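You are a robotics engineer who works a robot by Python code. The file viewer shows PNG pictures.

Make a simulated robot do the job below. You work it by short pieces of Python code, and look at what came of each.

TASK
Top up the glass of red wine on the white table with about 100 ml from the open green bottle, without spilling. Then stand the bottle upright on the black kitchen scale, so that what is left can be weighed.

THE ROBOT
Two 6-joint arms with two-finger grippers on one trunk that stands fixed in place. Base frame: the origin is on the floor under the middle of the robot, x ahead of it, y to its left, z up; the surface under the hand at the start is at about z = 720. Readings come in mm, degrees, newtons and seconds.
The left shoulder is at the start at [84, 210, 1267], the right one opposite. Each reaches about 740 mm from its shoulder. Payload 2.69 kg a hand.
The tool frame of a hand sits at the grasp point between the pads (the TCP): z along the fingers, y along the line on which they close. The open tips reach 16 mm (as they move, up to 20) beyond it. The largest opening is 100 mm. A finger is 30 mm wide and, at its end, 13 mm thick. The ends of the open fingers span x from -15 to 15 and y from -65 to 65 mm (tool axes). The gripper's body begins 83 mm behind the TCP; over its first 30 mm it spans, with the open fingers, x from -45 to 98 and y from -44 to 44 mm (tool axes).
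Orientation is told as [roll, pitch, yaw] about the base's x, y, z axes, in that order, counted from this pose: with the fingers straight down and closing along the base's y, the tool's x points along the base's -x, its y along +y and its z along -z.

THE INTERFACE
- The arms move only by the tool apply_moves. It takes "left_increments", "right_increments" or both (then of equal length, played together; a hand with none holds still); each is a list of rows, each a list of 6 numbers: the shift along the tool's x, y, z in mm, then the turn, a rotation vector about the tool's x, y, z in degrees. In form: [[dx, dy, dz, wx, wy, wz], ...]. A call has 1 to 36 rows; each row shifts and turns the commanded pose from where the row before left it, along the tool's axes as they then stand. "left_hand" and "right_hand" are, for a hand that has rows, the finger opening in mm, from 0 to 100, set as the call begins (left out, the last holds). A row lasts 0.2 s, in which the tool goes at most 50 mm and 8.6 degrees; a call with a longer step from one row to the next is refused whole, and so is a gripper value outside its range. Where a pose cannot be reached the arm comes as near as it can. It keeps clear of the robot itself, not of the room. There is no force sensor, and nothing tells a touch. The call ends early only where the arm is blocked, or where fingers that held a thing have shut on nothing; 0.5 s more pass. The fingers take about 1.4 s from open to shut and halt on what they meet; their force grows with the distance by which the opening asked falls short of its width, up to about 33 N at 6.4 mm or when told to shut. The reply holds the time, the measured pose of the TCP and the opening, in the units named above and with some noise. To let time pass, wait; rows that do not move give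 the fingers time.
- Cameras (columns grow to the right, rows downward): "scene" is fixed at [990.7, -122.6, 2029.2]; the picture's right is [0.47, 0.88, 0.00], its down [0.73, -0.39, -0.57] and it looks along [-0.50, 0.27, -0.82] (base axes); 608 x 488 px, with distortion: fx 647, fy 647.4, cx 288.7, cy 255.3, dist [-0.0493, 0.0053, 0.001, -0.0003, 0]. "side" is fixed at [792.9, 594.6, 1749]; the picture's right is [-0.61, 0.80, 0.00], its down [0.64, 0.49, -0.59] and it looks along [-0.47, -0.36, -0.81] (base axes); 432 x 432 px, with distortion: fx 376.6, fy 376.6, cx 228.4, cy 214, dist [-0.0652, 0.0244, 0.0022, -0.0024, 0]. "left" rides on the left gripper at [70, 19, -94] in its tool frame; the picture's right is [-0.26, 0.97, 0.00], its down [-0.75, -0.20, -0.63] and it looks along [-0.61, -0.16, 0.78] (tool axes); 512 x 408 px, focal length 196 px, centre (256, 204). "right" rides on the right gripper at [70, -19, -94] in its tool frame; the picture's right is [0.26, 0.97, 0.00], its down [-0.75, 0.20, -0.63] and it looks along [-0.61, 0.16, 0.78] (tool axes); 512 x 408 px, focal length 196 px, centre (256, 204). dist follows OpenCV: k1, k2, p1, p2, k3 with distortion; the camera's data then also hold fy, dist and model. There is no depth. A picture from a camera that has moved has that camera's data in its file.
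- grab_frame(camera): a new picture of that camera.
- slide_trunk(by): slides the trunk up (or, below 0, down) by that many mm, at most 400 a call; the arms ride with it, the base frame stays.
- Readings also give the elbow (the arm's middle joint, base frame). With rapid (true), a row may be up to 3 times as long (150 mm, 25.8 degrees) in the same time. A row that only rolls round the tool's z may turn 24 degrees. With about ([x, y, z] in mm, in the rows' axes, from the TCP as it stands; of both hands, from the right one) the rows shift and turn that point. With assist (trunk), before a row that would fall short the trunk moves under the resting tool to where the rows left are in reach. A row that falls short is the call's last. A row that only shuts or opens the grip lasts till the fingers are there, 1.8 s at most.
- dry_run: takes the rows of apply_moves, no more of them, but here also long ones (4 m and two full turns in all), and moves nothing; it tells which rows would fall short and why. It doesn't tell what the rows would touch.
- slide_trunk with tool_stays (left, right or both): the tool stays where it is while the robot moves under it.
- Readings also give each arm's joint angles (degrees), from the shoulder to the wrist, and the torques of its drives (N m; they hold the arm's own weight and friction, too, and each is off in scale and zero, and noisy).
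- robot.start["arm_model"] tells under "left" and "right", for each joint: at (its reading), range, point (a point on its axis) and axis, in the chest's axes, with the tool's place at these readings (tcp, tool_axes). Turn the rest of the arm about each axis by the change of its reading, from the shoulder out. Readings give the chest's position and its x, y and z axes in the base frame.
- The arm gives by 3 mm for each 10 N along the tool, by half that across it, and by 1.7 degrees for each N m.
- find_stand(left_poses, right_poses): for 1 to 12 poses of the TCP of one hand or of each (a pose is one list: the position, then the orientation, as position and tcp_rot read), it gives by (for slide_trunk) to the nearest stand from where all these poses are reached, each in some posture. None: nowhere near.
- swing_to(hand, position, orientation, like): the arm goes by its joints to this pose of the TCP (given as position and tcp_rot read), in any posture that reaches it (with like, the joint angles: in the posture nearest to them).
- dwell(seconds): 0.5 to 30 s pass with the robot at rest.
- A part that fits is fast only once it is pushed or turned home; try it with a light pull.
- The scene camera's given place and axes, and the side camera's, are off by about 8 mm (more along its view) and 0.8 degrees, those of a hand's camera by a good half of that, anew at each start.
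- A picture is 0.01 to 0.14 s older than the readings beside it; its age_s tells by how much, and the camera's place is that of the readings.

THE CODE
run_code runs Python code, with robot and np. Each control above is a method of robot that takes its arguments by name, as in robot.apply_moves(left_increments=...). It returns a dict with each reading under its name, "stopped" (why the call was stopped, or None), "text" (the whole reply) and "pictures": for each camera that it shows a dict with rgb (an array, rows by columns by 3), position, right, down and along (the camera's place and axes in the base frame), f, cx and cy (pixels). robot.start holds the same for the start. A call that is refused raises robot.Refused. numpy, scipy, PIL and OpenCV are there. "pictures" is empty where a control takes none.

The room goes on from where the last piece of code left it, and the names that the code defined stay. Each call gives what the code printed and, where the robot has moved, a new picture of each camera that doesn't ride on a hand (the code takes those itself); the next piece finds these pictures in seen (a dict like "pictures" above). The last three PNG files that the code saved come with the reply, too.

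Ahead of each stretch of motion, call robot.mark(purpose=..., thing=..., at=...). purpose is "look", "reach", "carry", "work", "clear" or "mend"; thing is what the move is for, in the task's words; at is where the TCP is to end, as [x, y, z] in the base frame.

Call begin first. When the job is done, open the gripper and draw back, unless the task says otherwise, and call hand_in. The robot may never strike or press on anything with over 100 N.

Request:
begin()

```text
The code runs in /workdir/runs/start0.
time: 0.0
left_position: [174.8, 270.6, 1262.1]
left_tcp_rot: [0.0, 0.0, 0.0]
left_width: 99.6
left_joint angles: [49.8, 107.6, 0.0, 133.9, -40.5, 108.5, -119.6]
left_joint torques: [2.49, 5.5, 0.08, -3.78, 0.67, -0.06, 0.09]
left_elbow: [98.6, 479.2, 1371.8]
right_position: [526.9, 1.8, 1286.3]
right_tcp_rot: [0.0, 0.0, 0.0]
right_width: 100.0
right_joint angles: [115.7, 7.9, 0.0, 4.4, -156.7, 115.2, -160.7]
right_joint torques: [13.98, 6.48, 1.49, 3.45, 1.03, -0.01, 0.07]
right_elbow: [331.3, -115.6, 1412.9]
trunk travel left (down, up): [-818.0, 122.0]
chest position: [0.7, 0.1, 1262.0]
chest axes: [[1.0, 0.0004, -0.0001], [-0.0004, 1.0, -0.0002], [0.0001, 0.0002, 1.0]]
at 0 s; pictures: scene, side
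```

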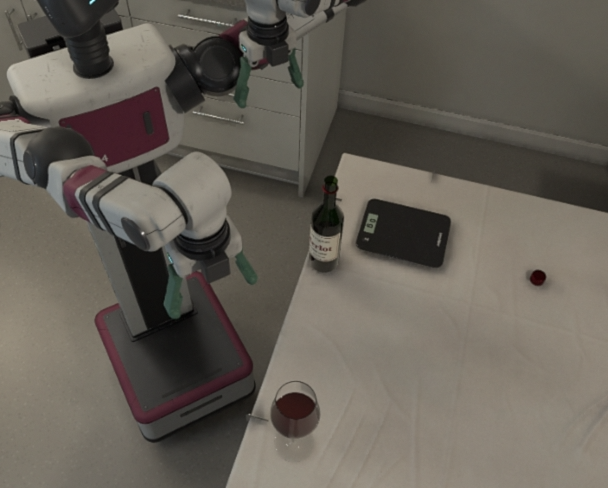

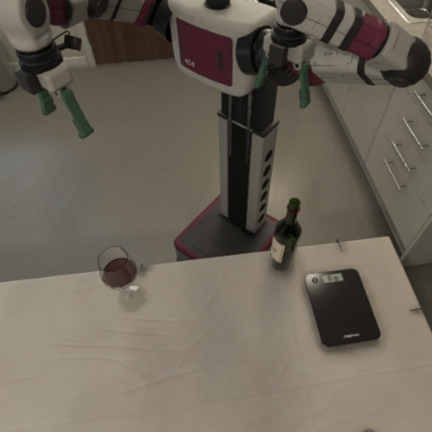

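```python
import cv2, json
from PIL import Image
s=robot.start
for k,v in s.items():
    if k not in('pictures','text'): print(k,v)
for c,p in s['pictures'].items():
    print(c,{k:v for k,v in p.items() if k!='rgb'})
def grab(c):
    r=robot.grab_frame(camera=c); return r['pictures'][c]
P={c:grab(c) for c in ['scene','side','left','right']}
for c in ['left','right']:
    print(c,{k:v for k,v in P[c].items() if k!='rgb'})
    Image.fromarray(P[c]['rgb']).resize((1024,816),Image.LANCZOS).save(c+'.png')
```

```text
stopped None
time 0.0
left_position [174.8, 270.6, 1262.1]
left_tcp_rot [0.0, 0.0, 0.0]
left_width 99.6
left_joint angles [49.8, 107.6, 0.0, 133.9, -40.5, 108.5, -119.6]
left_joint torques [2.49, 5.5, 0.08, -3.78, 0.67, -0.06, 0.09]
left_elbow [98.6, 479.2, 1371.8]
right_position [526.9, 1.8, 1286.3]
right_tcp_rot [0.0, 0.0, 0.0]
right_width 100.0
right_joint angles [115.7, 7.9, 0.0, 4.4, -156.7, 115.2, -160.7]
right_joint torques [13.98, 6.48, 1.49, 3.45, 1.03, -0.01, 0.07]
right_elbow [331.3, -115.6, 1412.9]
trunk travel left (down, up) [-818.0, 122.0]
chest position [0.7, 0.1, 1262.0]
chest axes [[1.0, 0.0004, -0.0001], [-0.0004, 1.0, -0.0002], [0.0001, 0.0002, 1.0]]
arm_model {'left': {'at': [49.75, 107.58, 0.0, 133.88, -40.45, 108.53, -119.65], 'range': [[-66.0, 170.0], [-23.0, 147.0], [0.0, 0.0], [2.0, 144.0], [-164.0, 164.0], [-115.0, 115.0], [-172.0, 172.0]], 'point': [[69.8, 147.8, 0.1], [84.3, 210.1, 6.5], [83.9, 292.4, 32.4], [100.6, 478.3, 112.9], [148.2, 430.8, 156.7], [173.8, 270.8, 207.5], [173.8, 270.8, 152.5]], 'axis': [[0.0, -0.9553, -0.2957], [0.646, -0.2257, 0.7292], [0.0, 0.0, 0.0], [0.7633, 0.1975, -0.6151], [-0.4693, 0.8239, -0.3178], [0.8689, 0.495, 0.0001], [-0.0001, -0.0001, 1.0]], 'slides': [False, False, False, False, False, False, False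], 'tcp': [173.8, 270.8, 2.5], 'tool_axes': [[-1.0, -0.0004, -0.0001], [-0.0004, 1.0, 0.0001], [0.0001, 0.0001, -1.0]]}, 'right': {'at': [115.68, 7.9, 0.0, 4.37, -156.66, 115.16, -160.66], 'range': [[-66.0, 170.0], [-23.0, 147.0], [0.0, 0.0], [2.0, 144.0], [-164.0, 164.0], [-115.0, 115.0], [-172.0, 172.0]], 'point': [[69.8, -148.2, 0.0], [86.9, -204.4, 26.0], [163.7, -180.2, 57.2], [330.8, -116.4, 153.6], [408.9, -100.5, 162.8], [526.6, 1.1, 230.9], [526.7, 1.2, 175.9]], 'axis': [[0.0, -0.9554, 0.2954], [0.4335, -0.2662, -0.8609], [0.0, 0.0, 0.0], [0.1453, -0.9222, 0.3583], [0.8537, 0.2999, 0.4257], [-0.3315, 0.9435, 0.0001], [0.0004, 0.0003, -1.0]], 'slides': [False, False, False, False, False, False, False], 'tcp': [526.7, 1.2, 25.9], 'tool_axes': [[-1.0, -0.0004, -0.0004], [-0.0004, 1.0, 0.0003], [0.0004, 0.0003, -1.0]]}}
scene {'position': array([ 990.7, -122.6, 2029.2]), 'right': array([0.4718, 0.8817, 0.    ]), 'down': array([ 0.7266, -0.3888, -0.5665]), 'along': array([-0.4995,  0.2673, -0.8241]), 'f': 647.0, 'cx': 288.7, 'cy': 255.3, 'fy': 647.4, 'dist': array([-0.0493,  0.0053,  0.001 , -0.0003,  0.    ]), 'model': 'radial', 'age_s': 0.025}
right {'position': array([ 456.3,  -18.1, 1379.8]), 'right': array([-0.2593,  0.9659, -0.0013]), 'down': array([0.7495, 0.202 , 0.6304]), 'along': array([ 0.6092,  0.1625, -0.7762]), 'f': 196.4, 'cx': 256.0, 'cy': 204.0, 'age_s': 0.05}
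left {'position': array([ 103.8,  288.6, 1356.5]), 'right': array([0.2579, 0.9662, 0.0015]), 'down': array([ 0.7503, -0.2013,  0.6297]), 'along': array([ 0.6087, -0.1612, -0.7769]), 'f': 196.4, 'cx': 256.0, 'cy': 204.0, 'age_s': 0.048}
side {'position': array([ 792.9,  594.6, 1749. ]), 'right': array([-0.6052,  0.796 ,  0.    ]), 'down': array([ 0.6423,  0.4883, -0.5908]), 'along': array([-0.4703, -0.3576, -0.8068]), 'f': 376.6, 'cx': 228.4, 'cy': 214.0, 'fy': 376.6, 'dist': array([-0.0652,  0.0244,  0.0022, -0.0024,  0.    ]), 'model': 'radial', 'age_s': 0.017}
left {'position': array([ 103.8,  288.6, 1356.5]), 'right': array([0.2579, 0.9662, 0.0015]), 'down': array([ 0.7503, -0.2013,  0.6297]), 'along': array([ 0.6087, -0.1612, -0.7769]), 'f': 196.4, 'cx': 256.0, 'cy': 204.0, 'age_s': 0.048}
right {'position': array([ 456.3,  -18.1, 1379.8]), 'right': array([-0.2593,  0.9659, -0.0013]), 'down': array([0.7495, 0.202 , 0.6304]), 'along': array([ 0.6092,  0.1625, -0.7762]), 'f': 196.4, 'cx': 256.0, 'cy': 204.0, 'age_s': 0.05}
at 0 s; pictures: left.png, right.png
```

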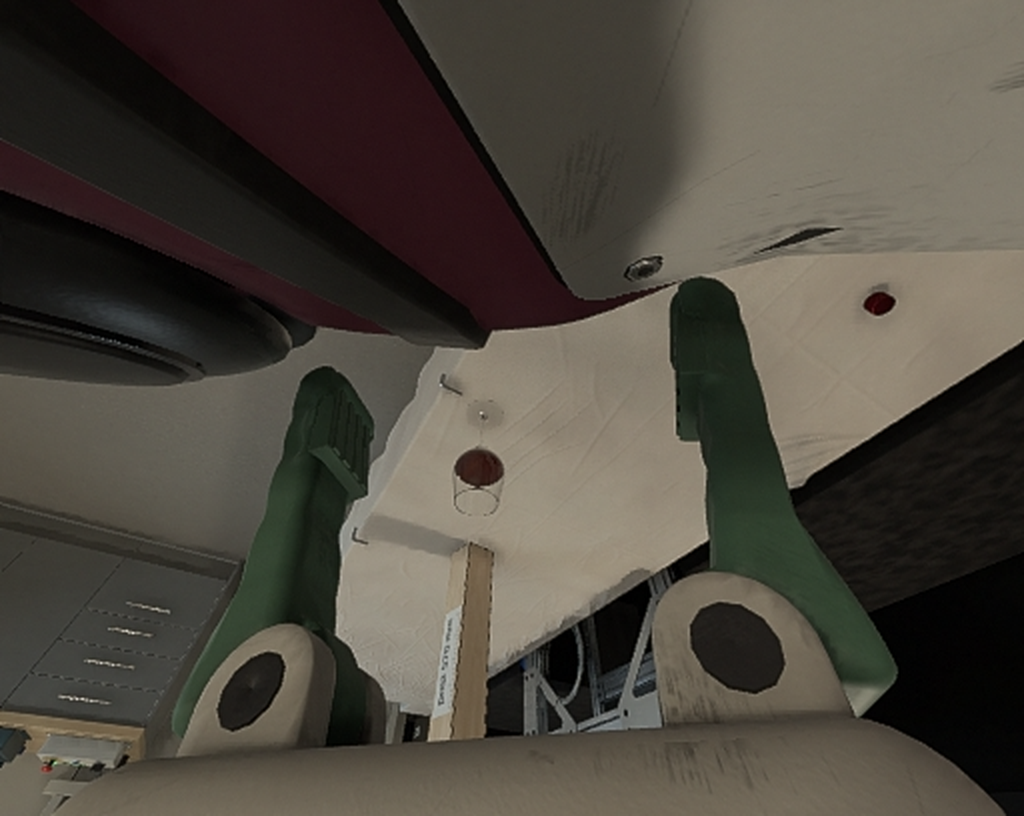

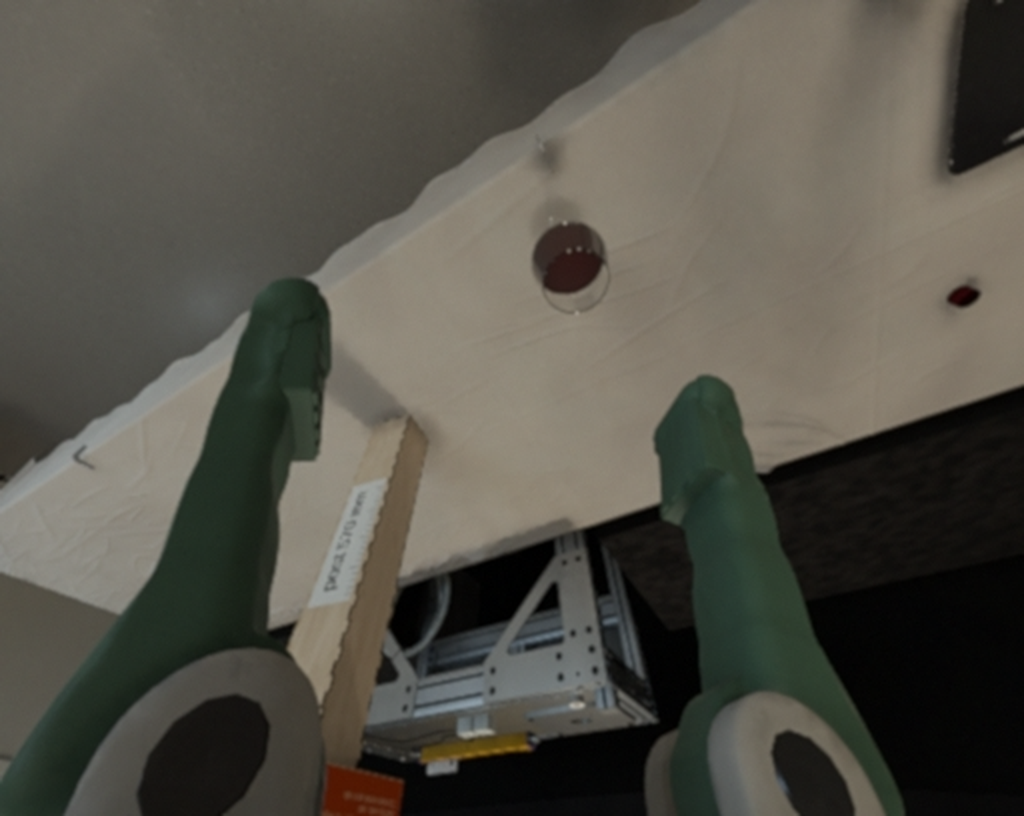

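```python
def crop(p,box,k,name,grid=True,gamma=1.0):
    im=p['rgb'] if isinstance(p,dict) else p
    x0,y0,x1,y1=box
    a=im[y0:y1,x0:x1].astype(np.float32)
    if gamma!=1: a=255*(a/255)**gamma
    a=cv2.resize(a,None,fx=k,fy=k,interpolation=cv2.INTER_CUBIC).clip(0,255).astype(np.uint8).copy()
    if grid:
        for x in range((x0//10+1)*10,x1,10):
            X=int((x-x0+0.5)*k); cv2.line(a,(X,0),(X,8),(255,255,0),1); cv2.putText(a,str(x),(X-12,20),0,0.35,(255,255,0),1)
        for y in range((y0//10+1)*10,y1,10):
            Y=int((y-y0+0.5)*k); cv2.line(a,(0,Y),(8,Y),(255,255,0),1); cv2.putText(a,str(y),(10,Y+4),0,0.35,(255,255,0),1)
    if name: Image.fromarray(a).save(name)
    return a
def avg(c,n=8):
    ps=[grab(c) for i in range(n)]
    p=dict(ps[-1]); p['rgb']=np.mean([q['rgb'].astype(float) for q in ps],0)
    return p
A={c:avg(c) for c in ['scene','side','left','right']}
crop(A['scene'],(290,165,370,285),8,'a.png',gamma=0.7)
crop(A['scene'],(240,365,340,475),8,'b.png',gamma=0.8)
crop(A['side'],(255,185,325,280),10,'c.png',gamma=0.7)
```

```text
at 0 s; pictures: a.png, b.png, c.png
```

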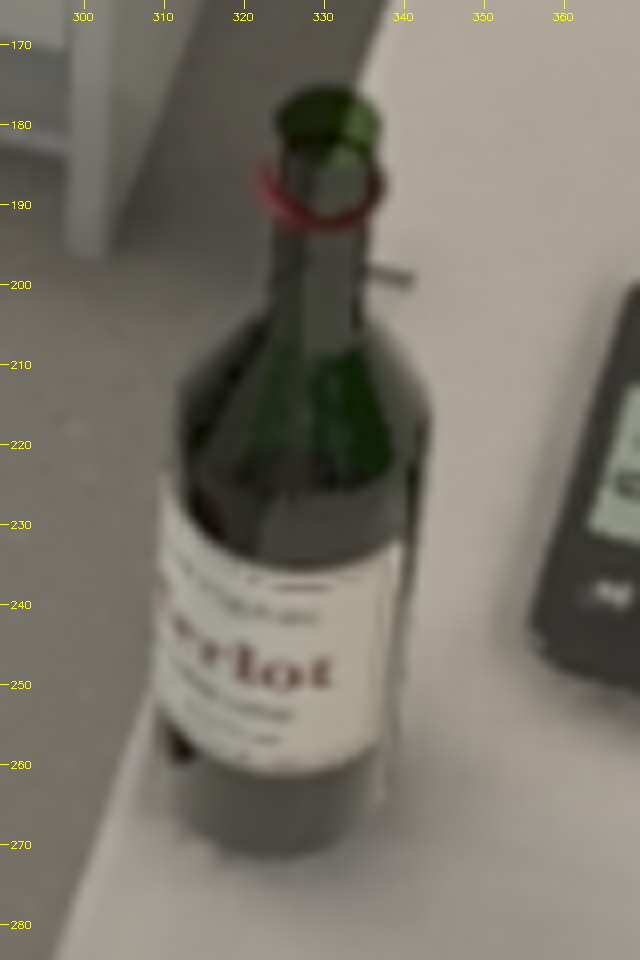

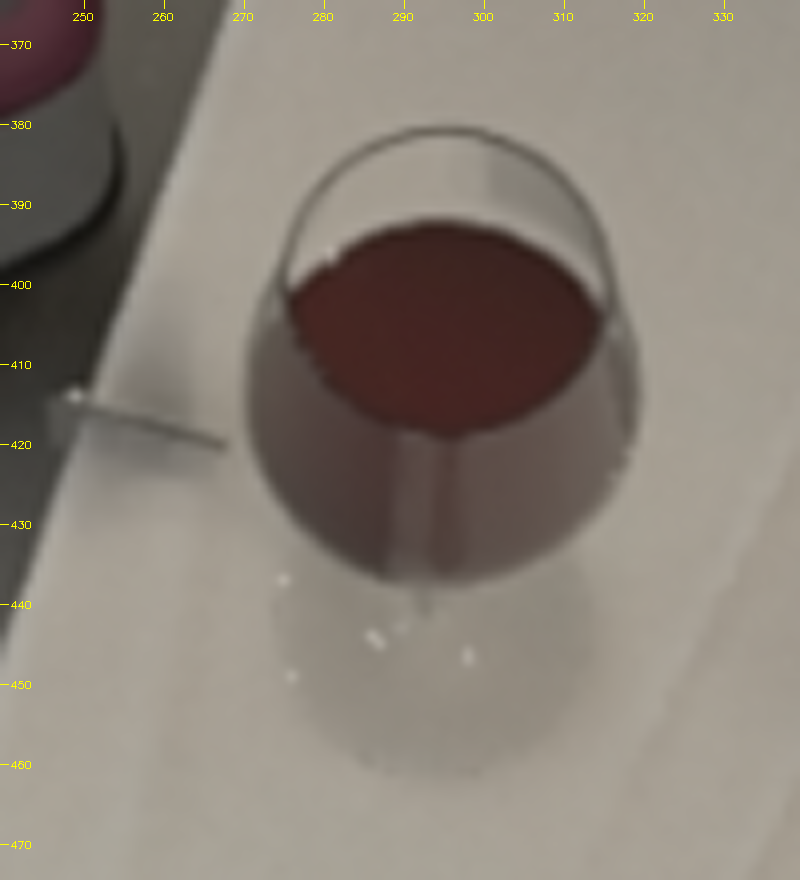

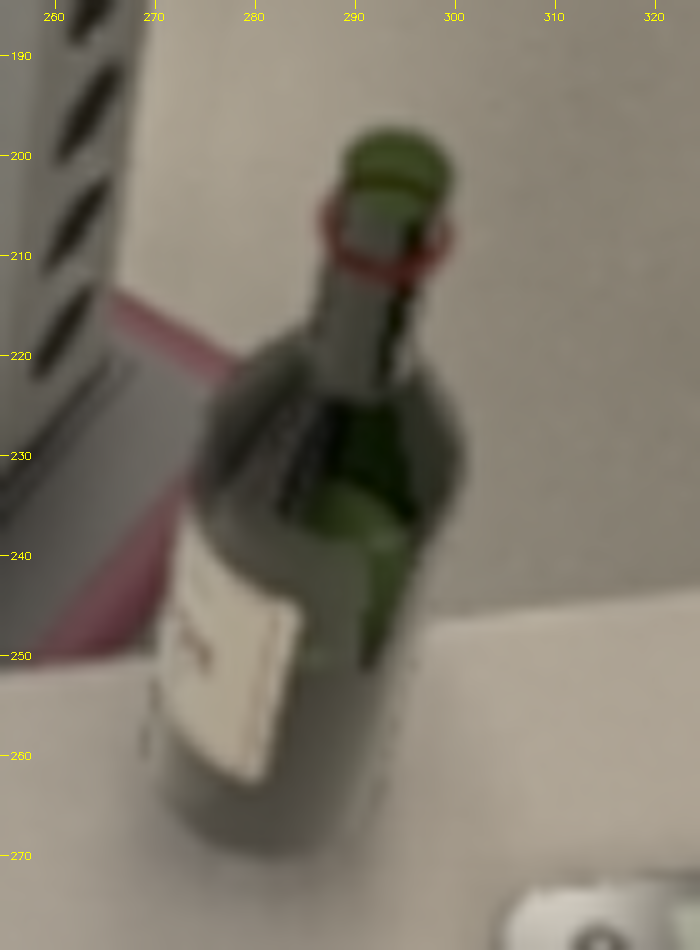

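```python
crop(A['side'],(85,235,160,320),10,'a.png',gamma=0.8)
a=crop(A['left'],(205,180,270,270),10,None,gamma=0.8)
b=crop(A['right'],(250,75,320,165),10,None,gamma=0.8)
Image.fromarray(np.hstack([a,b])).save('b.png')
a=crop(A['scene'],(345,165,465,280),6,None,gamma=0.8)
b=crop(A['side'],(295,235,425,350),6,None,gamma=0.8)
Image.fromarray(np.hstack([a,b])).save('c.png')
```

```text
at 0 s; pictures: a.png, b.png, c.png
```

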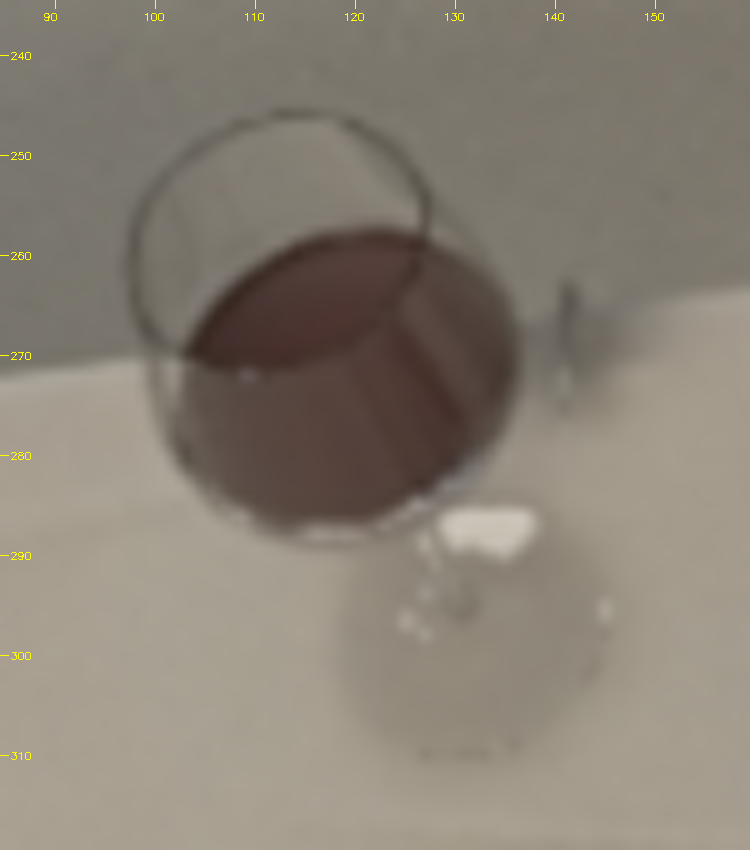

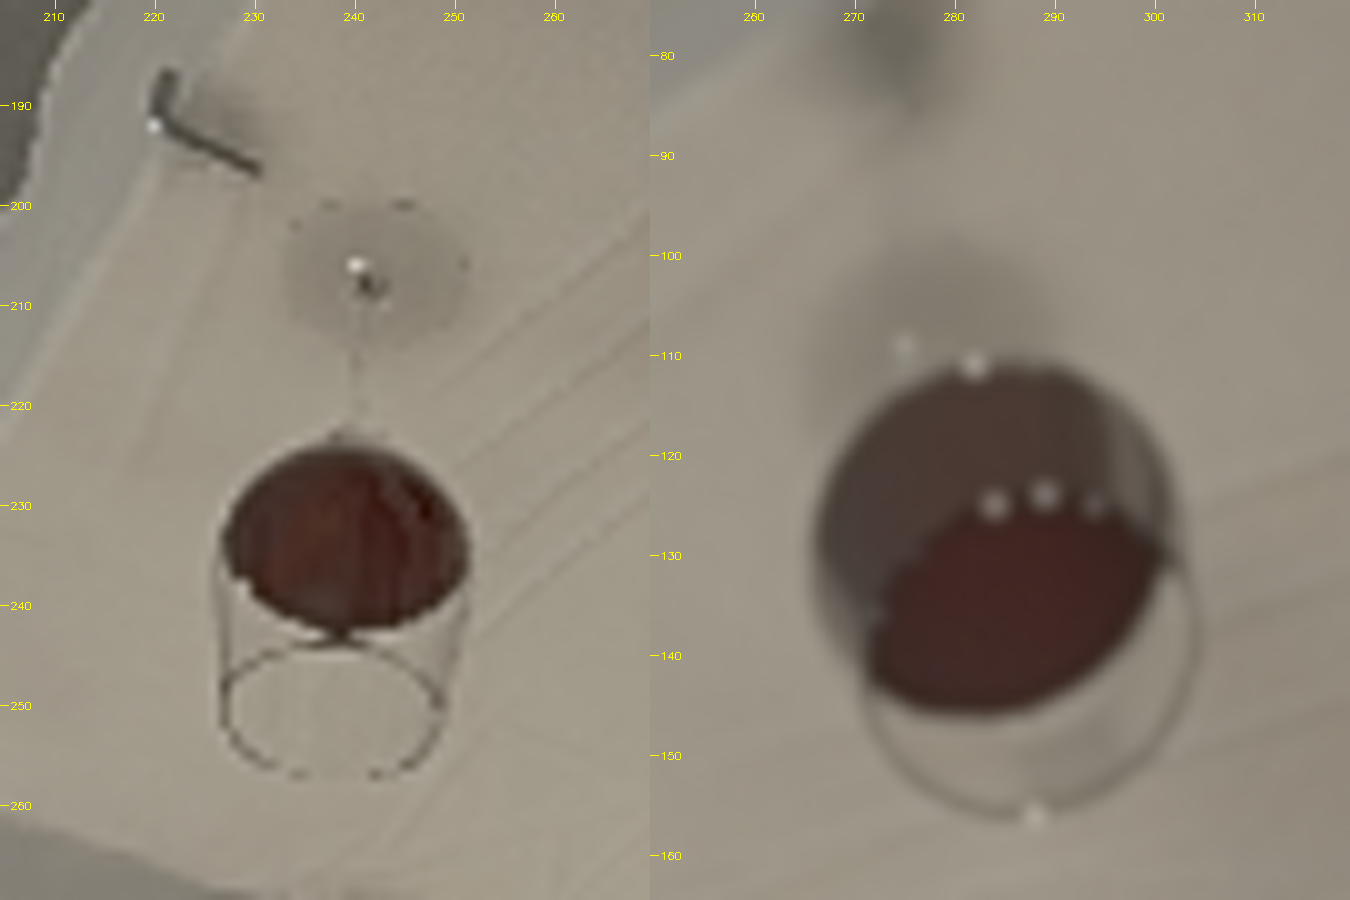

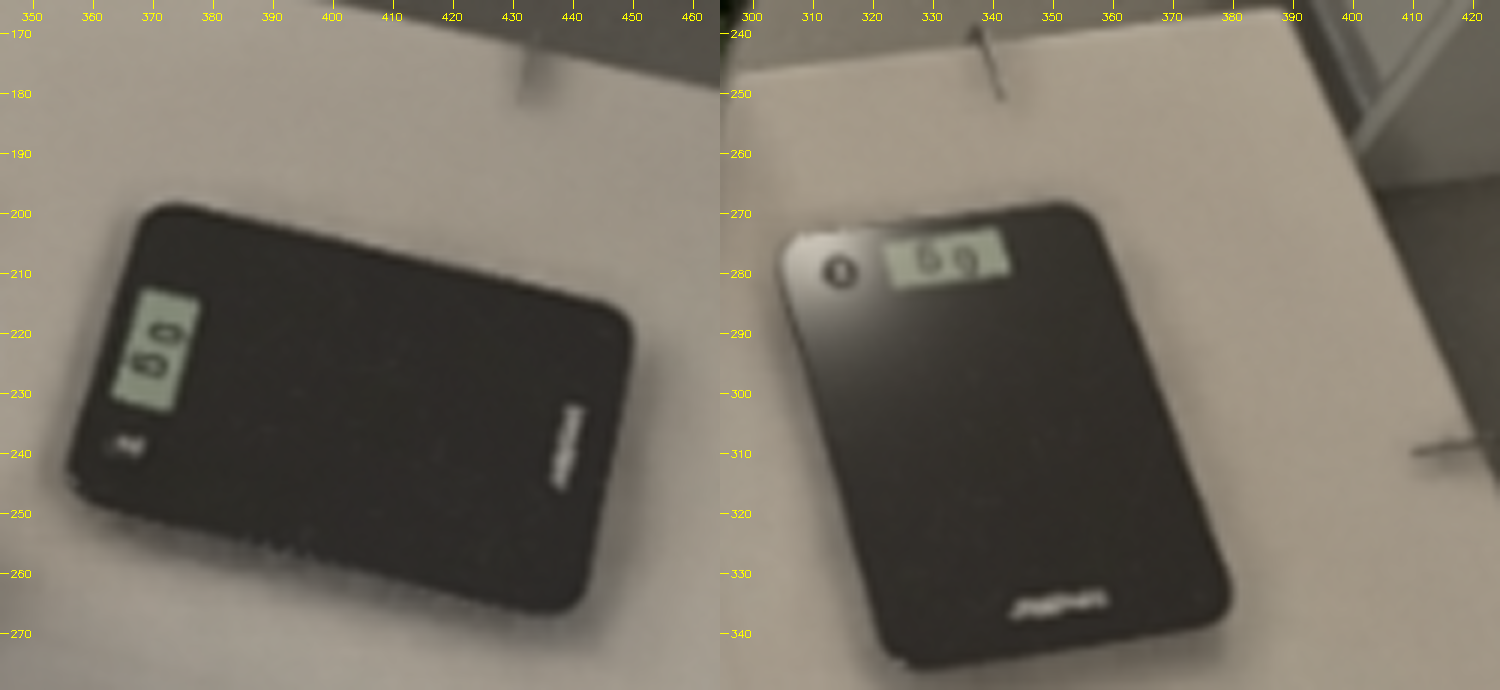

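```python
from scipy.spatial.transform import Rotation as Rot
from scipy.optimize import least_squares
np.set_printoptions(precision=2,suppress=True,linewidth=160)
def camR(p):
    R=np.array([p['right'],p['down'],p['along']],float); u,_,vt=np.linalg.svd(R); return u@vt
def proj(p,X):
    X=np.atleast_2d(X).astype(float); c=(X-p['position'])@camR(p).T
    x=c[:,0]/c[:,2]; y=c[:,1]/c[:,2]
    if 'dist' in p:
        k1,k2,p1,p2,k3=p['dist']; r2=x*x+y*y; g=1+k1*r2+k2*r2**2+k3*r2**3
        x,y=x*g+2*p1*x*y+p2*(r2+2*x*x), y*g+p1*(r2+2*y*y)+2*p2*x*y
    return np.c_[p['f']*x+p['cx']-0.5, p.get('fy',p['f'])*y+p['cy']-0.5]
def ray(p,uv):
    K=np.array([[p['f'],0,p['cx']-0.5],[0,p.get('fy',p['f']),p['cy']-0.5],[0,0,1]])
    xy=cv2.undistortPoints(np.array([[uv]],float),K,np.array(p.get('dist',np.zeros(5)),float))[0,0]
    d=np.array([xy[0],xy[1],1])@camR(p); return np.array(p['position'],float),d/np.linalg.norm(d)
def onz(p,uv,z):
    o,d=ray(p,uv); return o+d*(z-o[2])/d[2]
def tri(obs):
    M=np.zeros((3,3));b=np.zeros(3);rs=[ray(p,uv) for p,uv in obs]
    for o,d in rs:
        Q=np.eye(3)-np.outer(d,d);M+=Q;b+=Q@o
    X=np.linalg.solve(M,b)
    return X,[round(float(np.linalg.norm(np.cross(X-o,d))),1) for o,d in rs]
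F={
'mouth':{'scene':(330.4,179.6),'side':(294.3,201.3)},
'rim':{'scene':(295.3,399.7),'side':(112.5,258.7),'left':(237.8,250.6),'right':(287.6,140.5)},
'foot':{'scene':(294,443),'side':(132,297.5),'left':(242,207),'right':(278,111)},
'disp':{'scene':(370.4,222.8),'side':(332.4,277.6)},
'logo':{'scene':(439,239),'side':(351,335.2)},
'btn':{'scene':(365.5,238.5),'side':(314.5,279.8)},
'clip1':{'scene':(267.8,420.2),'side':(141,275.5),'left':(230.5,196.6)},
'clip2':{'scene':(341,199.5),'side':(341.5,251)},
'clip3':{'scene':(431.5,181.5),'side':(410,309.8)},
}
for k,v in F.items():
    print(k,*tri([(A[c],uv) for c,uv in v.items()]))
a=crop(A['scene'],(520,260,560,300),10,None,gamma=0.8)
b=crop(A['left'],(420,130,460,170),10,None,gamma=0.8)
c=crop(A['right'],(462,128,502,168),10,None,gamma=0.8)
d=crop(A['scene'],(325,135,365,175),10,None,gamma=0.8)
e=crop(A['side'],(370,220,410,260),10,None,gamma=0.8)
f=crop(A['right'],(470,55,510,95),10,None,gamma=0.8)
Image.fromarray(np.vstack([np.hstack([a,b,c]),np.hstack([d,e,f])])).save('a.png')
crop(A['scene'],(140,0,330,330),4,'b.png',gamma=0.8)
crop(A['side'],(0,0,330,160),4,'c.png',gamma=0.8)
```

```text
mouth [ 239.04  377.11 1009.59] [6.3, 6.3]
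rim [606.05  94.96 942.39] [5.7, 3.1, 3.0, 3.9]
foot [606.06  94.07 710.32] [6.7, 3.3, 6.1, 8.4]
disp [198.37 536.65 716.09] [6.9, 6.9]
logo [321.99 663.47 712.38] [6.4, 6.4]
btn [238.33 496.89 720.01] [5.6, 5.6]
clip1 [541.9   67.61 717.19] [4.2, 5.0, 1.3]
clip2 [ 90.54 514.65 706.39] [6.7, 6.7]
clip3 [141.83 772.22 694.18] [8.7, 8.7]
at 0 s; pictures: a.png, b.png, c.png
```

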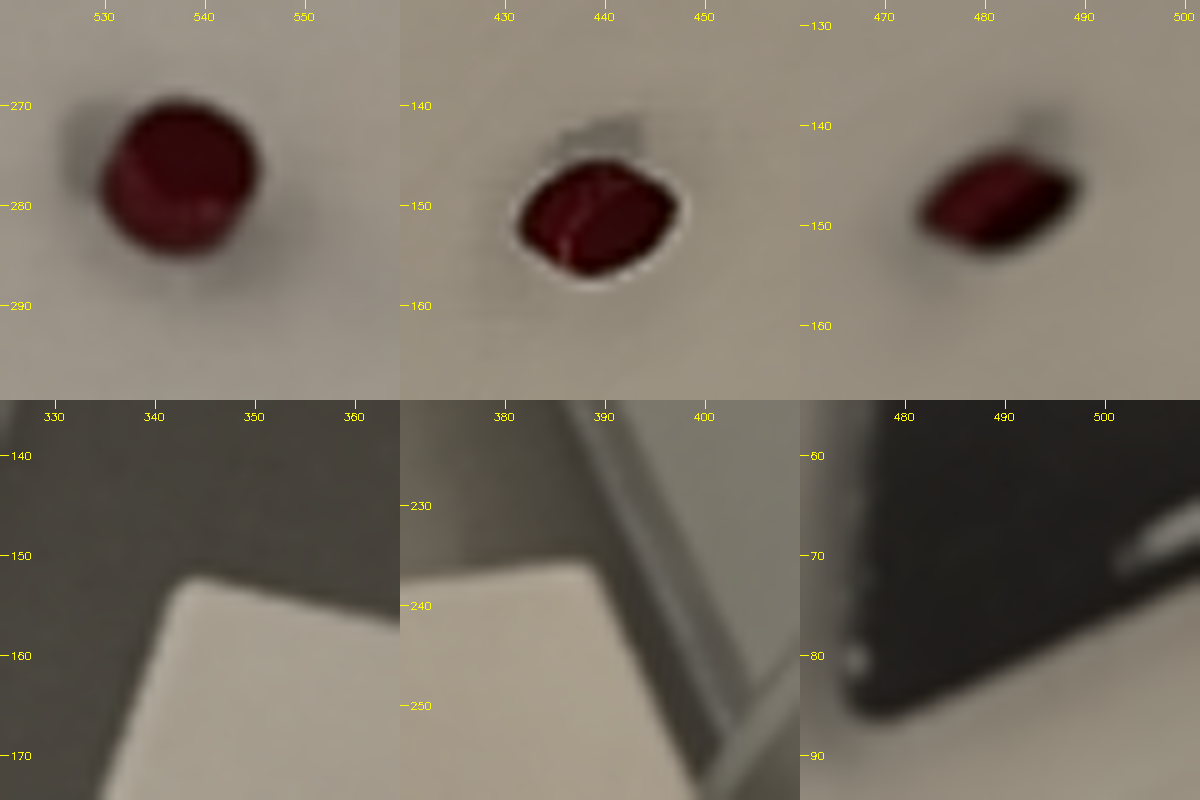

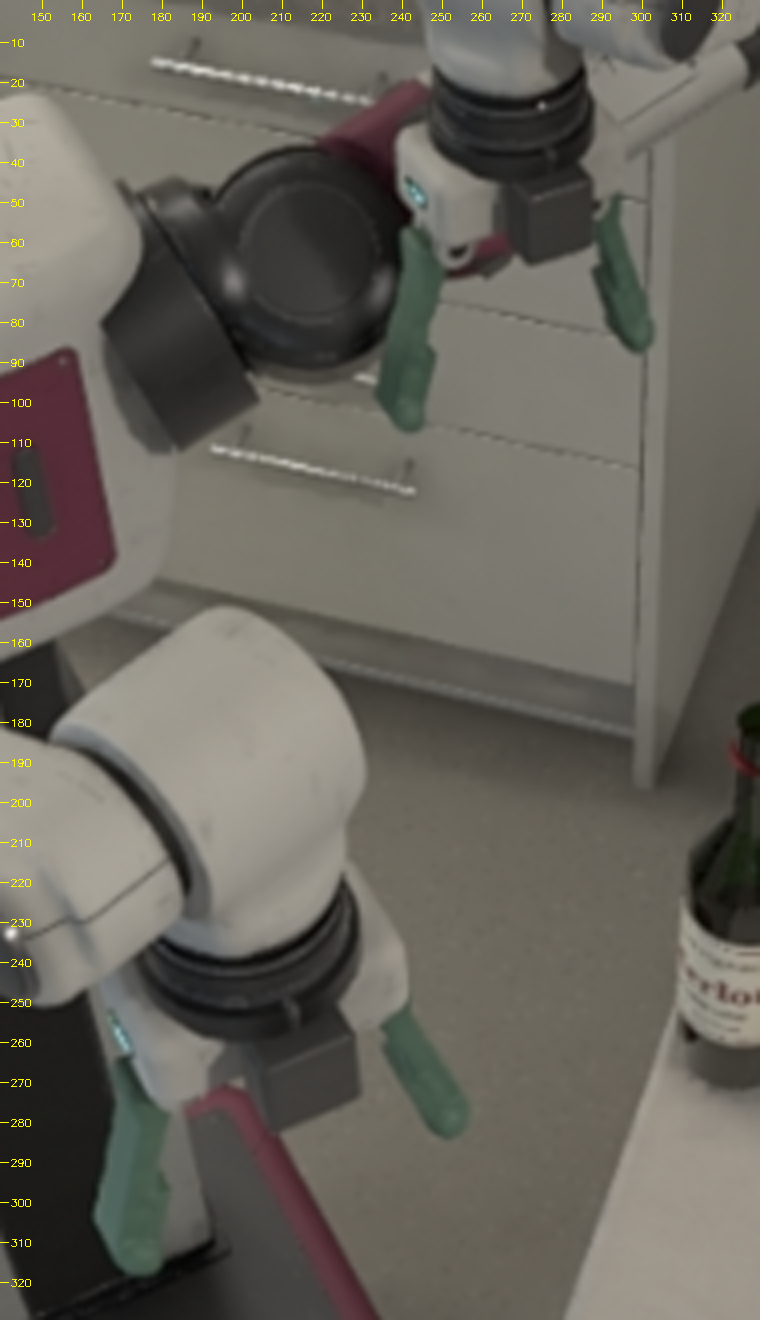

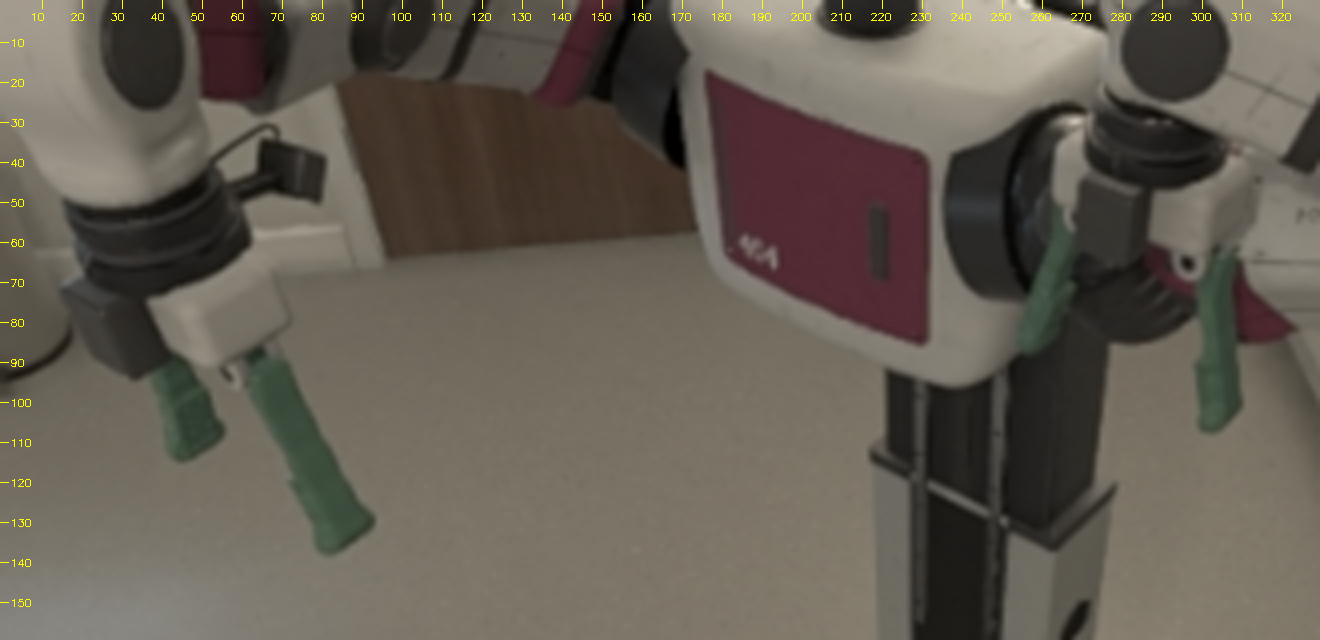

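```python
R0=np.diag([-1.,1,-1])
def Rof(rpy): return Rot.from_euler('xyz',rpy,degrees=True).as_matrix()@R0
def rpyof(R): return Rot.from_matrix(R@R0.T).as_euler('xyz',degrees=True)
F['cap']={'scene':(537.5,277.1),'left':(439.3,151.2),'right':(481.4,147.8)}
F['corner']={'scene':(342.5,152.3),'side':(388.6,235.6)}
def adj(p,x):
    q=dict(p); R=camR(p)@Rot.from_rotvec(np.radians(x[3:6])).as_matrix().T
    q['position']=np.array(p['position'])+x[:3]; q['right'],q['down'],q['along']=R; return q
tips=[] # (cam, tcp, R, side, uv)
L=np.array(s['left_position']);Rr=np.array(s['right_position'])
tips+=[('scene',L,R0,-1,(239.8,101.5)),('scene',L,R0,1,(297.8,82.5)),('scene',Rr,R0,-1,(170.5,308.5)),('scene',Rr,R0,1,(249.5,275)),
 ('side',Rr,R0,-1,(49.5,109.5)),('side',Rr,R0,1,(85.8,132)),('side',L,R0,-1,(259,83)),('side',L,R0,1,(304.3,102.5))]
cams=['scene','side','left','right']; names=list(F)
X0={k:tri([(A[c],uv) for c,uv in v.items()])[0] for k,v in F.items()}
def unpack(x):
    C={c:adj(A[c],x[6*i:6*i+6]) for i,c in enumerate(cams)}
    X={k:x[24+3*i:27+3*i] for i,k in enumerate(names)}
    return C,X,x[-3:]
def res(x):
    C,X,(zt,ty,tz)=unpack(x); r=[]
    for i,c in enumerate(cams):
        sp,sr=(6,0.55) if i<2 else (3,0.35)
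        r+=list(x[6*i:6*i+3]/sp)+list(x[6*i+3:6*i+6]/sr)
    for k,v in F.items():
        for c,uv in v.items(): r+=list((proj(C[c],X[k])[0]-uv)/(1.0 if k in('foot','clip1','clip2','clip3','btn') else 0.5))
    for c,t,R,sd,uv in tips: r+=list((proj(C[c],t+R@[0,sd*ty,tz])[0]-uv)/1.5)
    r+=[(zt-720)/5,(ty-57)/3,(tz-13)/3]
    r+=[(X['foot'][2]-zt-1)/1.5,(X['corner'][2]-zt)/2,(X['cap'][2]-zt-9)/4,(X['clip1'][2]-X['clip2'][2])/1,(X['clip1'][2]-X['clip3'][2])/1,(X['clip1'][2]-zt-2)/2,
        (X['disp'][2]-X['logo'][2])/.5,(X['disp'][2]-X['btn'][2])/1]
    r+=list((X['foot'][:2]-X['rim'][:2])/0.5)
    return np.array(r)
x0=np.r_[np.zeros(24),np.concatenate([X0[k] for k in names]),720,57,13]
sol=least_squares(res,x0); C,X,ex=unpack(sol.x)
cov=np.linalg.inv(sol.jac.T@sol.jac); sd=np.sqrt(np.diag(cov))
print(sol.cost*2,len(sol.fun)-len(x0),ex); print(sol.x[:24].reshape(4,6))
for i,k in enumerate(names): print(k,X[k],sd[24+3*i:27+3*i])
for c,t,R,sd_,uv in tips: print(c,proj(C[c],t+R@[0,sd_*ex[1],ex[2]])[0]-uv)
```

```text
17.159320709377003 49 [720.3   58.18  10.55]
[[-0.89 -5.91  3.42  0.49  0.38  0.07]
 [-0.67  2.03 -2.67 -0.19  0.14  0.11]
 [ 0.78  0.92 -1.87 -0.3   0.16  0.26]
 [ 0.63  1.98 -0.88  0.11 -0.27 -0.  ]]
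mouth [ 237.21  378.01 1020.18] [2.68 1.82 3.51]
rim [602.65  97.5  947.58] [1.86 1.7  2.85]
foot [602.63  97.47 720.77] [1.94 1.78 3.87]
disp [201.53 535.01 739.57] [3.71 2.81 4.77]
logo [325.01 659.18 739.57] [3.39 3.2  4.77]
btn [238.9  496.63 739.61] [4.02 3.17 4.84]
clip1 [536.15  70.98 723.37] [2.77 2.6  3.96]
clip2 [ 90.64 514.56 723.46] [4.27 3.4  4.07]
clip3 [148.39 765.26 723.38] [4.34 4.09 4.08]
cap [526.83 810.44 731.22] [2.85 4.41 4.61]
corner [-58.94 610.43 719.73] [4.45 3.38 4.16]
scene [-0.28  0.47]
scene [-0.69 -0.73]
scene [1.07 0.03]
scene [-0.6  -0.19]
side [-0.87 -0.21]
side [0.37 0.5 ]
side [0.22 0.67]
side [0.45 1.19]
at 0 s; pictures: none, as the robot has not moved
```

```python
A={c:avg(c,16) for c in cams}
corr={c:sol.x[6*i:6*i+6].copy() for i,c in enumerate(cams)}
C={c:adj(A[c],corr[c]) for c in cams}
def circ(c,r,z,n=90):
    t=np.linspace(0,2*np.pi,n); return np.c_[c[0]+r*np.cos(t),c[1]+r*np.sin(t),np.full(n,z)]
def overlay(p,box,k,curves,gamma=0.8,grid=True):
    a=crop(p,box,k,None,gamma=gamma,grid=grid)
    for pts,col in curves:
        uv=(proj(p,pts)-box[:2]+0.5)*k
        cv2.polylines(a,[np.round(uv*16).astype(np.int32)],False,col,1,cv2.LINE_AA,4)
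    return a
from scipy.ndimage import map_coordinates
# rim fit: darkest ridge
G=X['rim'].copy()
def gray(p): return p['rgb'].astype(float).mean(2)
for c,pts in {'scene':[(295,380.8),(275,398),(315.8,400),(295.5,418.8),(281,386.5),(310,387)],
 'side':[(114.5,245.8),(97.7,261),(127.3,256),(110,271.6),(103,250.5),(123,248.7)],
 'left':[(227,250),(248.7,251),(238,243.8),(234,257),(242,257)],
 'right':[(304.3,139),(287,156.3),(271,143),(299,151.3),(276,152.8)]}.items():
    print(c,[round(np.linalg.norm(onz(C[c],u,G[2])[:2]-G[:2]),1) for u in pts])
# side-on rectified views through the axis
def rect(p,c,rr,zr,k=5,gamma=0.8):
    d=np.array(c[:2])-p['position'][:2]; d/=np.linalg.norm(d); e=np.array([d[1],-d[0]])
    rs=np.arange(-rr,rr,1/k); zs=np.arange(zr[1],zr[0],-1/k); Rg,Zg=np.meshgrid(rs,zs)
    uv=proj(p,np.c_[c[0]+e[0]*Rg.ravel(),c[1]+e[1]*Rg.ravel(),Zg.ravel()]).astype(np.float32)
    a=cv2.remap(p['rgb'].astype(np.float32),uv[:,0].reshape(Rg.shape),uv[:,1].reshape(Rg.shape),cv2.INTER_CUBIC)
    a=(255*(a.clip(0,255)/255)**gamma).astype(np.uint8).copy()
    for z in range(int(zr[0]//10+1)*10,int(zr[1]),10):
        Y=int((zr[1]-z)*k); cv2.line(a,(0,Y),(8,Y),(255,255,0),1); cv2.putText(a,str(z),(10,Y+4),0,0.35,(255,255,0),1)
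    for r in range(-int(rr//10)*10,int(rr),10):
        Xx=int((r+rr)*k); cv2.line(a,(Xx,0),(Xx,8),(255,255,0),1); cv2.putText(a,str(r),(Xx-8,20),0,0.35,(255,255,0),1)
    return a
Image.fromarray(np.hstack([rect(C[c],G,55,(810,1010),4) for c in ['scene','side','left']])).save('a.png')
B=X['mouth'].copy()
Image.fromarray(np.hstack([rect(C[c],B,60,(650,1060),2.5,0.55) for c in ['scene','side']])).save('b.png')
for c in cams:
    d=G-C[c]['position'];print(c,'elev',np.degrees(np.arcsin(-d[2]/np.linalg.norm(d))),'mm/px',np.linalg.norm(d)/C[c]['f'])
```

```text
scene [np.float64(36.3), np.float64(35.9), np.float64(36.6), np.float64(35.2), np.float64(35.7), np.float64(36.2)]
side [np.float64(36.7), np.float64(35.5), np.float64(36.0), np.float64(35.1), np.float64(36.0), np.float64(35.4)]
left [np.float64(36.5), np.float64(35.2), np.float64(35.7), np.float64(37.5), np.float64(35.8)]
right [np.float64(37.0), np.float64(38.9), np.float64(37.7), np.float64(39.2), np.float64(38.6)]
scene elev 67.55153181624867 mm/px 1.8145307190062094
side elev 56.23972271619966 mm/px 2.5511370314483606
left elev 37.32696129976079 mm/px 3.4179878129980996
right elev 66.80957292922615 mm/px 2.3892656655073163
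at 0 s; pictures: a.png, b.png
```

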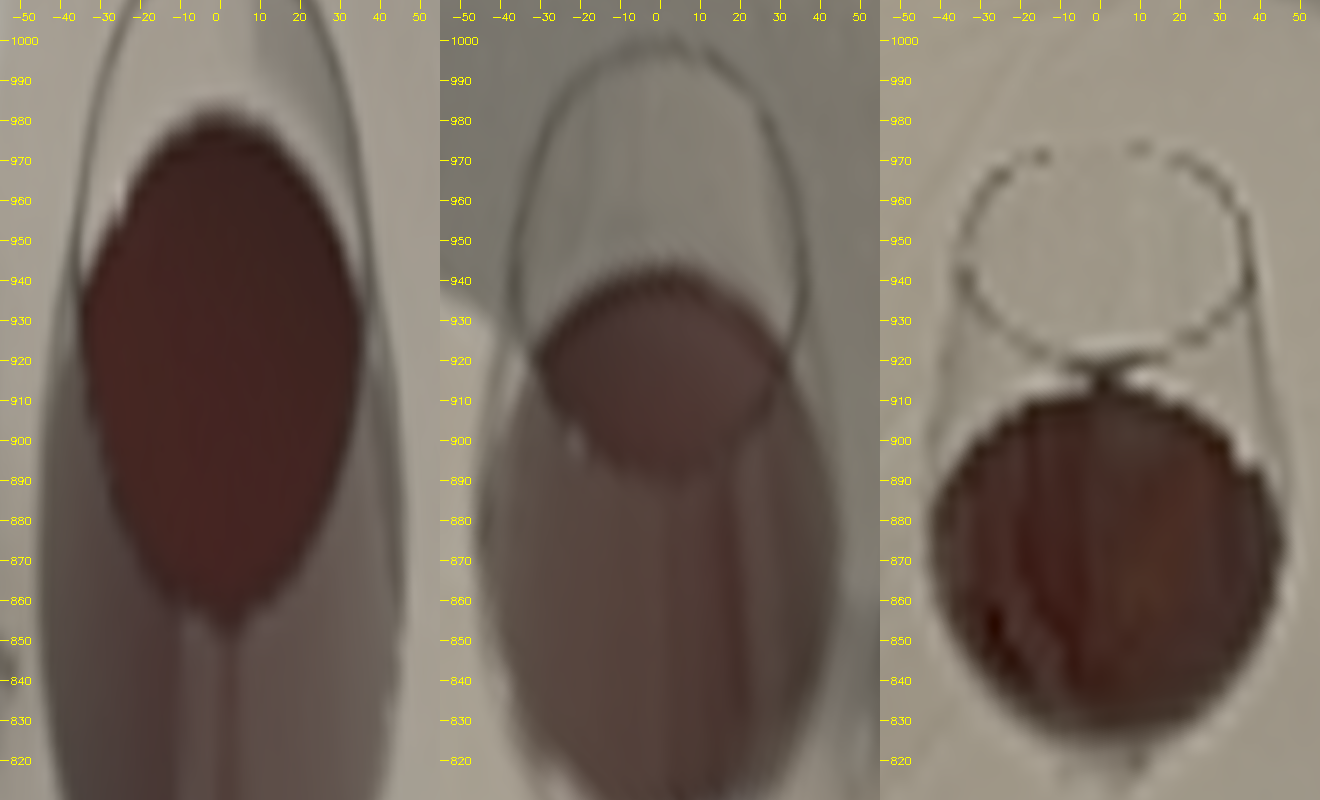

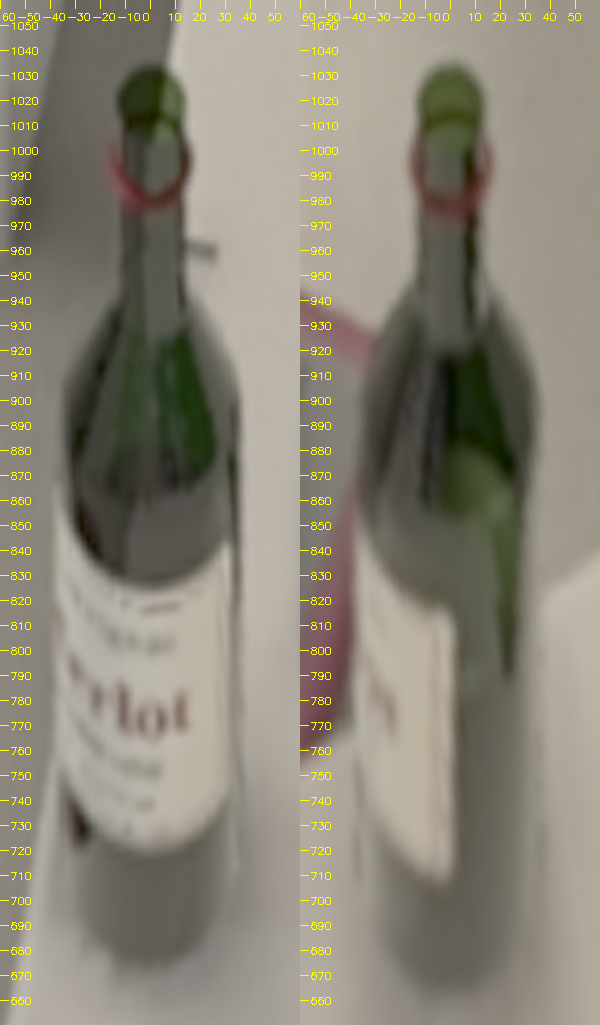

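```python
AM=s['arm_model']
def fk(q,side='left',chest=np.array([0.7,0.1,1262.])):
    m=AM[side]; R=np.eye(3); t=np.zeros(3); pts=[]
    for i in range(7):
        p=np.array(m['point'][i]); pts.append(R@p+t+chest)
        ax=np.array(m['axis'][i])
        if not ax.any(): continue
        Ri=Rot.from_rotvec(ax/np.linalg.norm(ax)*np.radians(q[i]-m['at'][i])).as_matrix()
        t=R@(p-Ri@p)+t; R=R@Ri
    return R@np.array(m['tcp'])+t+chest, R@np.array(m['tool_axes']).T, np.array(pts)
idx=[0,1,3,4,5,6]
def ik(p,R,q0,side='left',dz=0):
    rg=np.array(AM[side]['range'])[idx]; ch=np.array([0.7,0.1,1262.+dz])
    def f(x):
        q=np.zeros(7);q[idx]=x;pp,RR,_=fk(q,side,ch)
        return np.r_[pp-p,200*Rot.from_matrix(RR@R.T).as_rotvec()]
    r=least_squares(f,np.clip(np.array(q0)[idx],rg[:,0]+.01,rg[:,1]-.01),bounds=(rg[:,0],rg[:,1]),max_nfev=60)
    q=np.zeros(7);q[idx]=r.x;return q,np.linalg.norm(r.fun)
def allik(p,R,dz=0,n=14,side='left'):
    rg=np.array(AM[side]['range']);out=[];rs=np.random.RandomState(0)
    for i in range(n):
        q,e=ik(p,R,rs.uniform(rg[:,0],rg[:,1]),side,dz)
        if e<1 and not any(np.abs(q-o).max()<2 for o in out): out.append(q)
    return out
def Rside(h,roll=0,dip=0):
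    # heading h, camera below; roll>0 tips the bottle's top to the right of the heading
    hv=np.array([np.cos(np.radians(h)),np.sin(np.radians(h)),0])
    return Rot.from_rotvec(hv*np.radians(roll)).as_matrix()@Rof([0,-90+dip,h])
def hv(h): return np.array([np.cos(np.radians(h)),np.sin(np.radians(h)),0])
for h in [15,30,45,60]:
  for back in [0,85]:
    p=np.array([237,378,835.])-back*hv(h)
    print('h',h,back,[(q.round(0).tolist(),fk(q)[2][3].round(0).tolist()) for q in allik(p,Rside(h),n=10)])
Image.fromarray(np.hstack([np.clip(rect(C[c],B,50,(660,1040),2.5,1.0).astype(float)*2.6,0,255).astype(np.uint8) for c in ['scene','side']])).save('b.png')
```

```text
h 15 0 [([-37.0, 6.0, 0.0, 81.0, 11.0, 44.0, -0.0], [-90.0, 227.0, 1019.0]), ([-37.0, 23.0, 0.0, 72.0, -158.0, -51.0, -172.0], [-90.0, 309.0, 1038.0])]
h 15 85 [([-46.0, 3.0, 0.0, 76.0, 5.0, 57.0, 4.0], [-125.0, 204.0, 1043.0]), ([-46.0, 19.0, 0.0, 70.0, -162.0, -62.0, -169.0], [-130.0, 286.0, 1060.0])]
h 30 0 [([-38.0, -2.0, 0.0, 90.0, 30.0, 39.0, -22.0], [-85.0, 190.0, 1016.0]), ([-36.0, 14.0, 0.0, 73.0, -144.0, -51.0, 172.0], [-88.0, 269.0, 1024.0])]
h 30 85 [([-47.0, -9.0, 0.0, 85.0, 14.0, 51.0, -11.0], [-113.0, 147.0, 1042.0])]
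h 45 0 [([-35.0, -7.0, 0.0, 95.0, 50.0, 42.0, -45.0], [-70.0, 165.0, 1011.0]), ([-33.0, 6.0, 0.0, 72.0, -131.0, -56.0, 157.0], [-72.0, 230.0, 1009.0])]
h 45 85 [([-44.0, -20.0, 0.0, 89.0, 26.0, 50.0, -28.0], [-84.0, 101.0, 1040.0]), ([-43.0, -3.0, 0.0, 73.0, -144.0, -61.0, 163.0], [-106.0, 180.0, 1031.0])]
h 60 0 [([-30.0, -11.0, 0.0, 96.0, 64.0, 53.0, -61.0], [-44.0, 152.0, 1002.0]), ([-28.0, -1.0, 0.0, 69.0, -120.0, -65.0, 145.0], [-42.0, 200.0, 995.0])]
h 60 85 [([-36.0, -12.0, 0.0, 69.0, -133.0, -69.0, 150.0], [-66.0, 143.0, 1014.0])]
at 0 s; pictures: b.png
```

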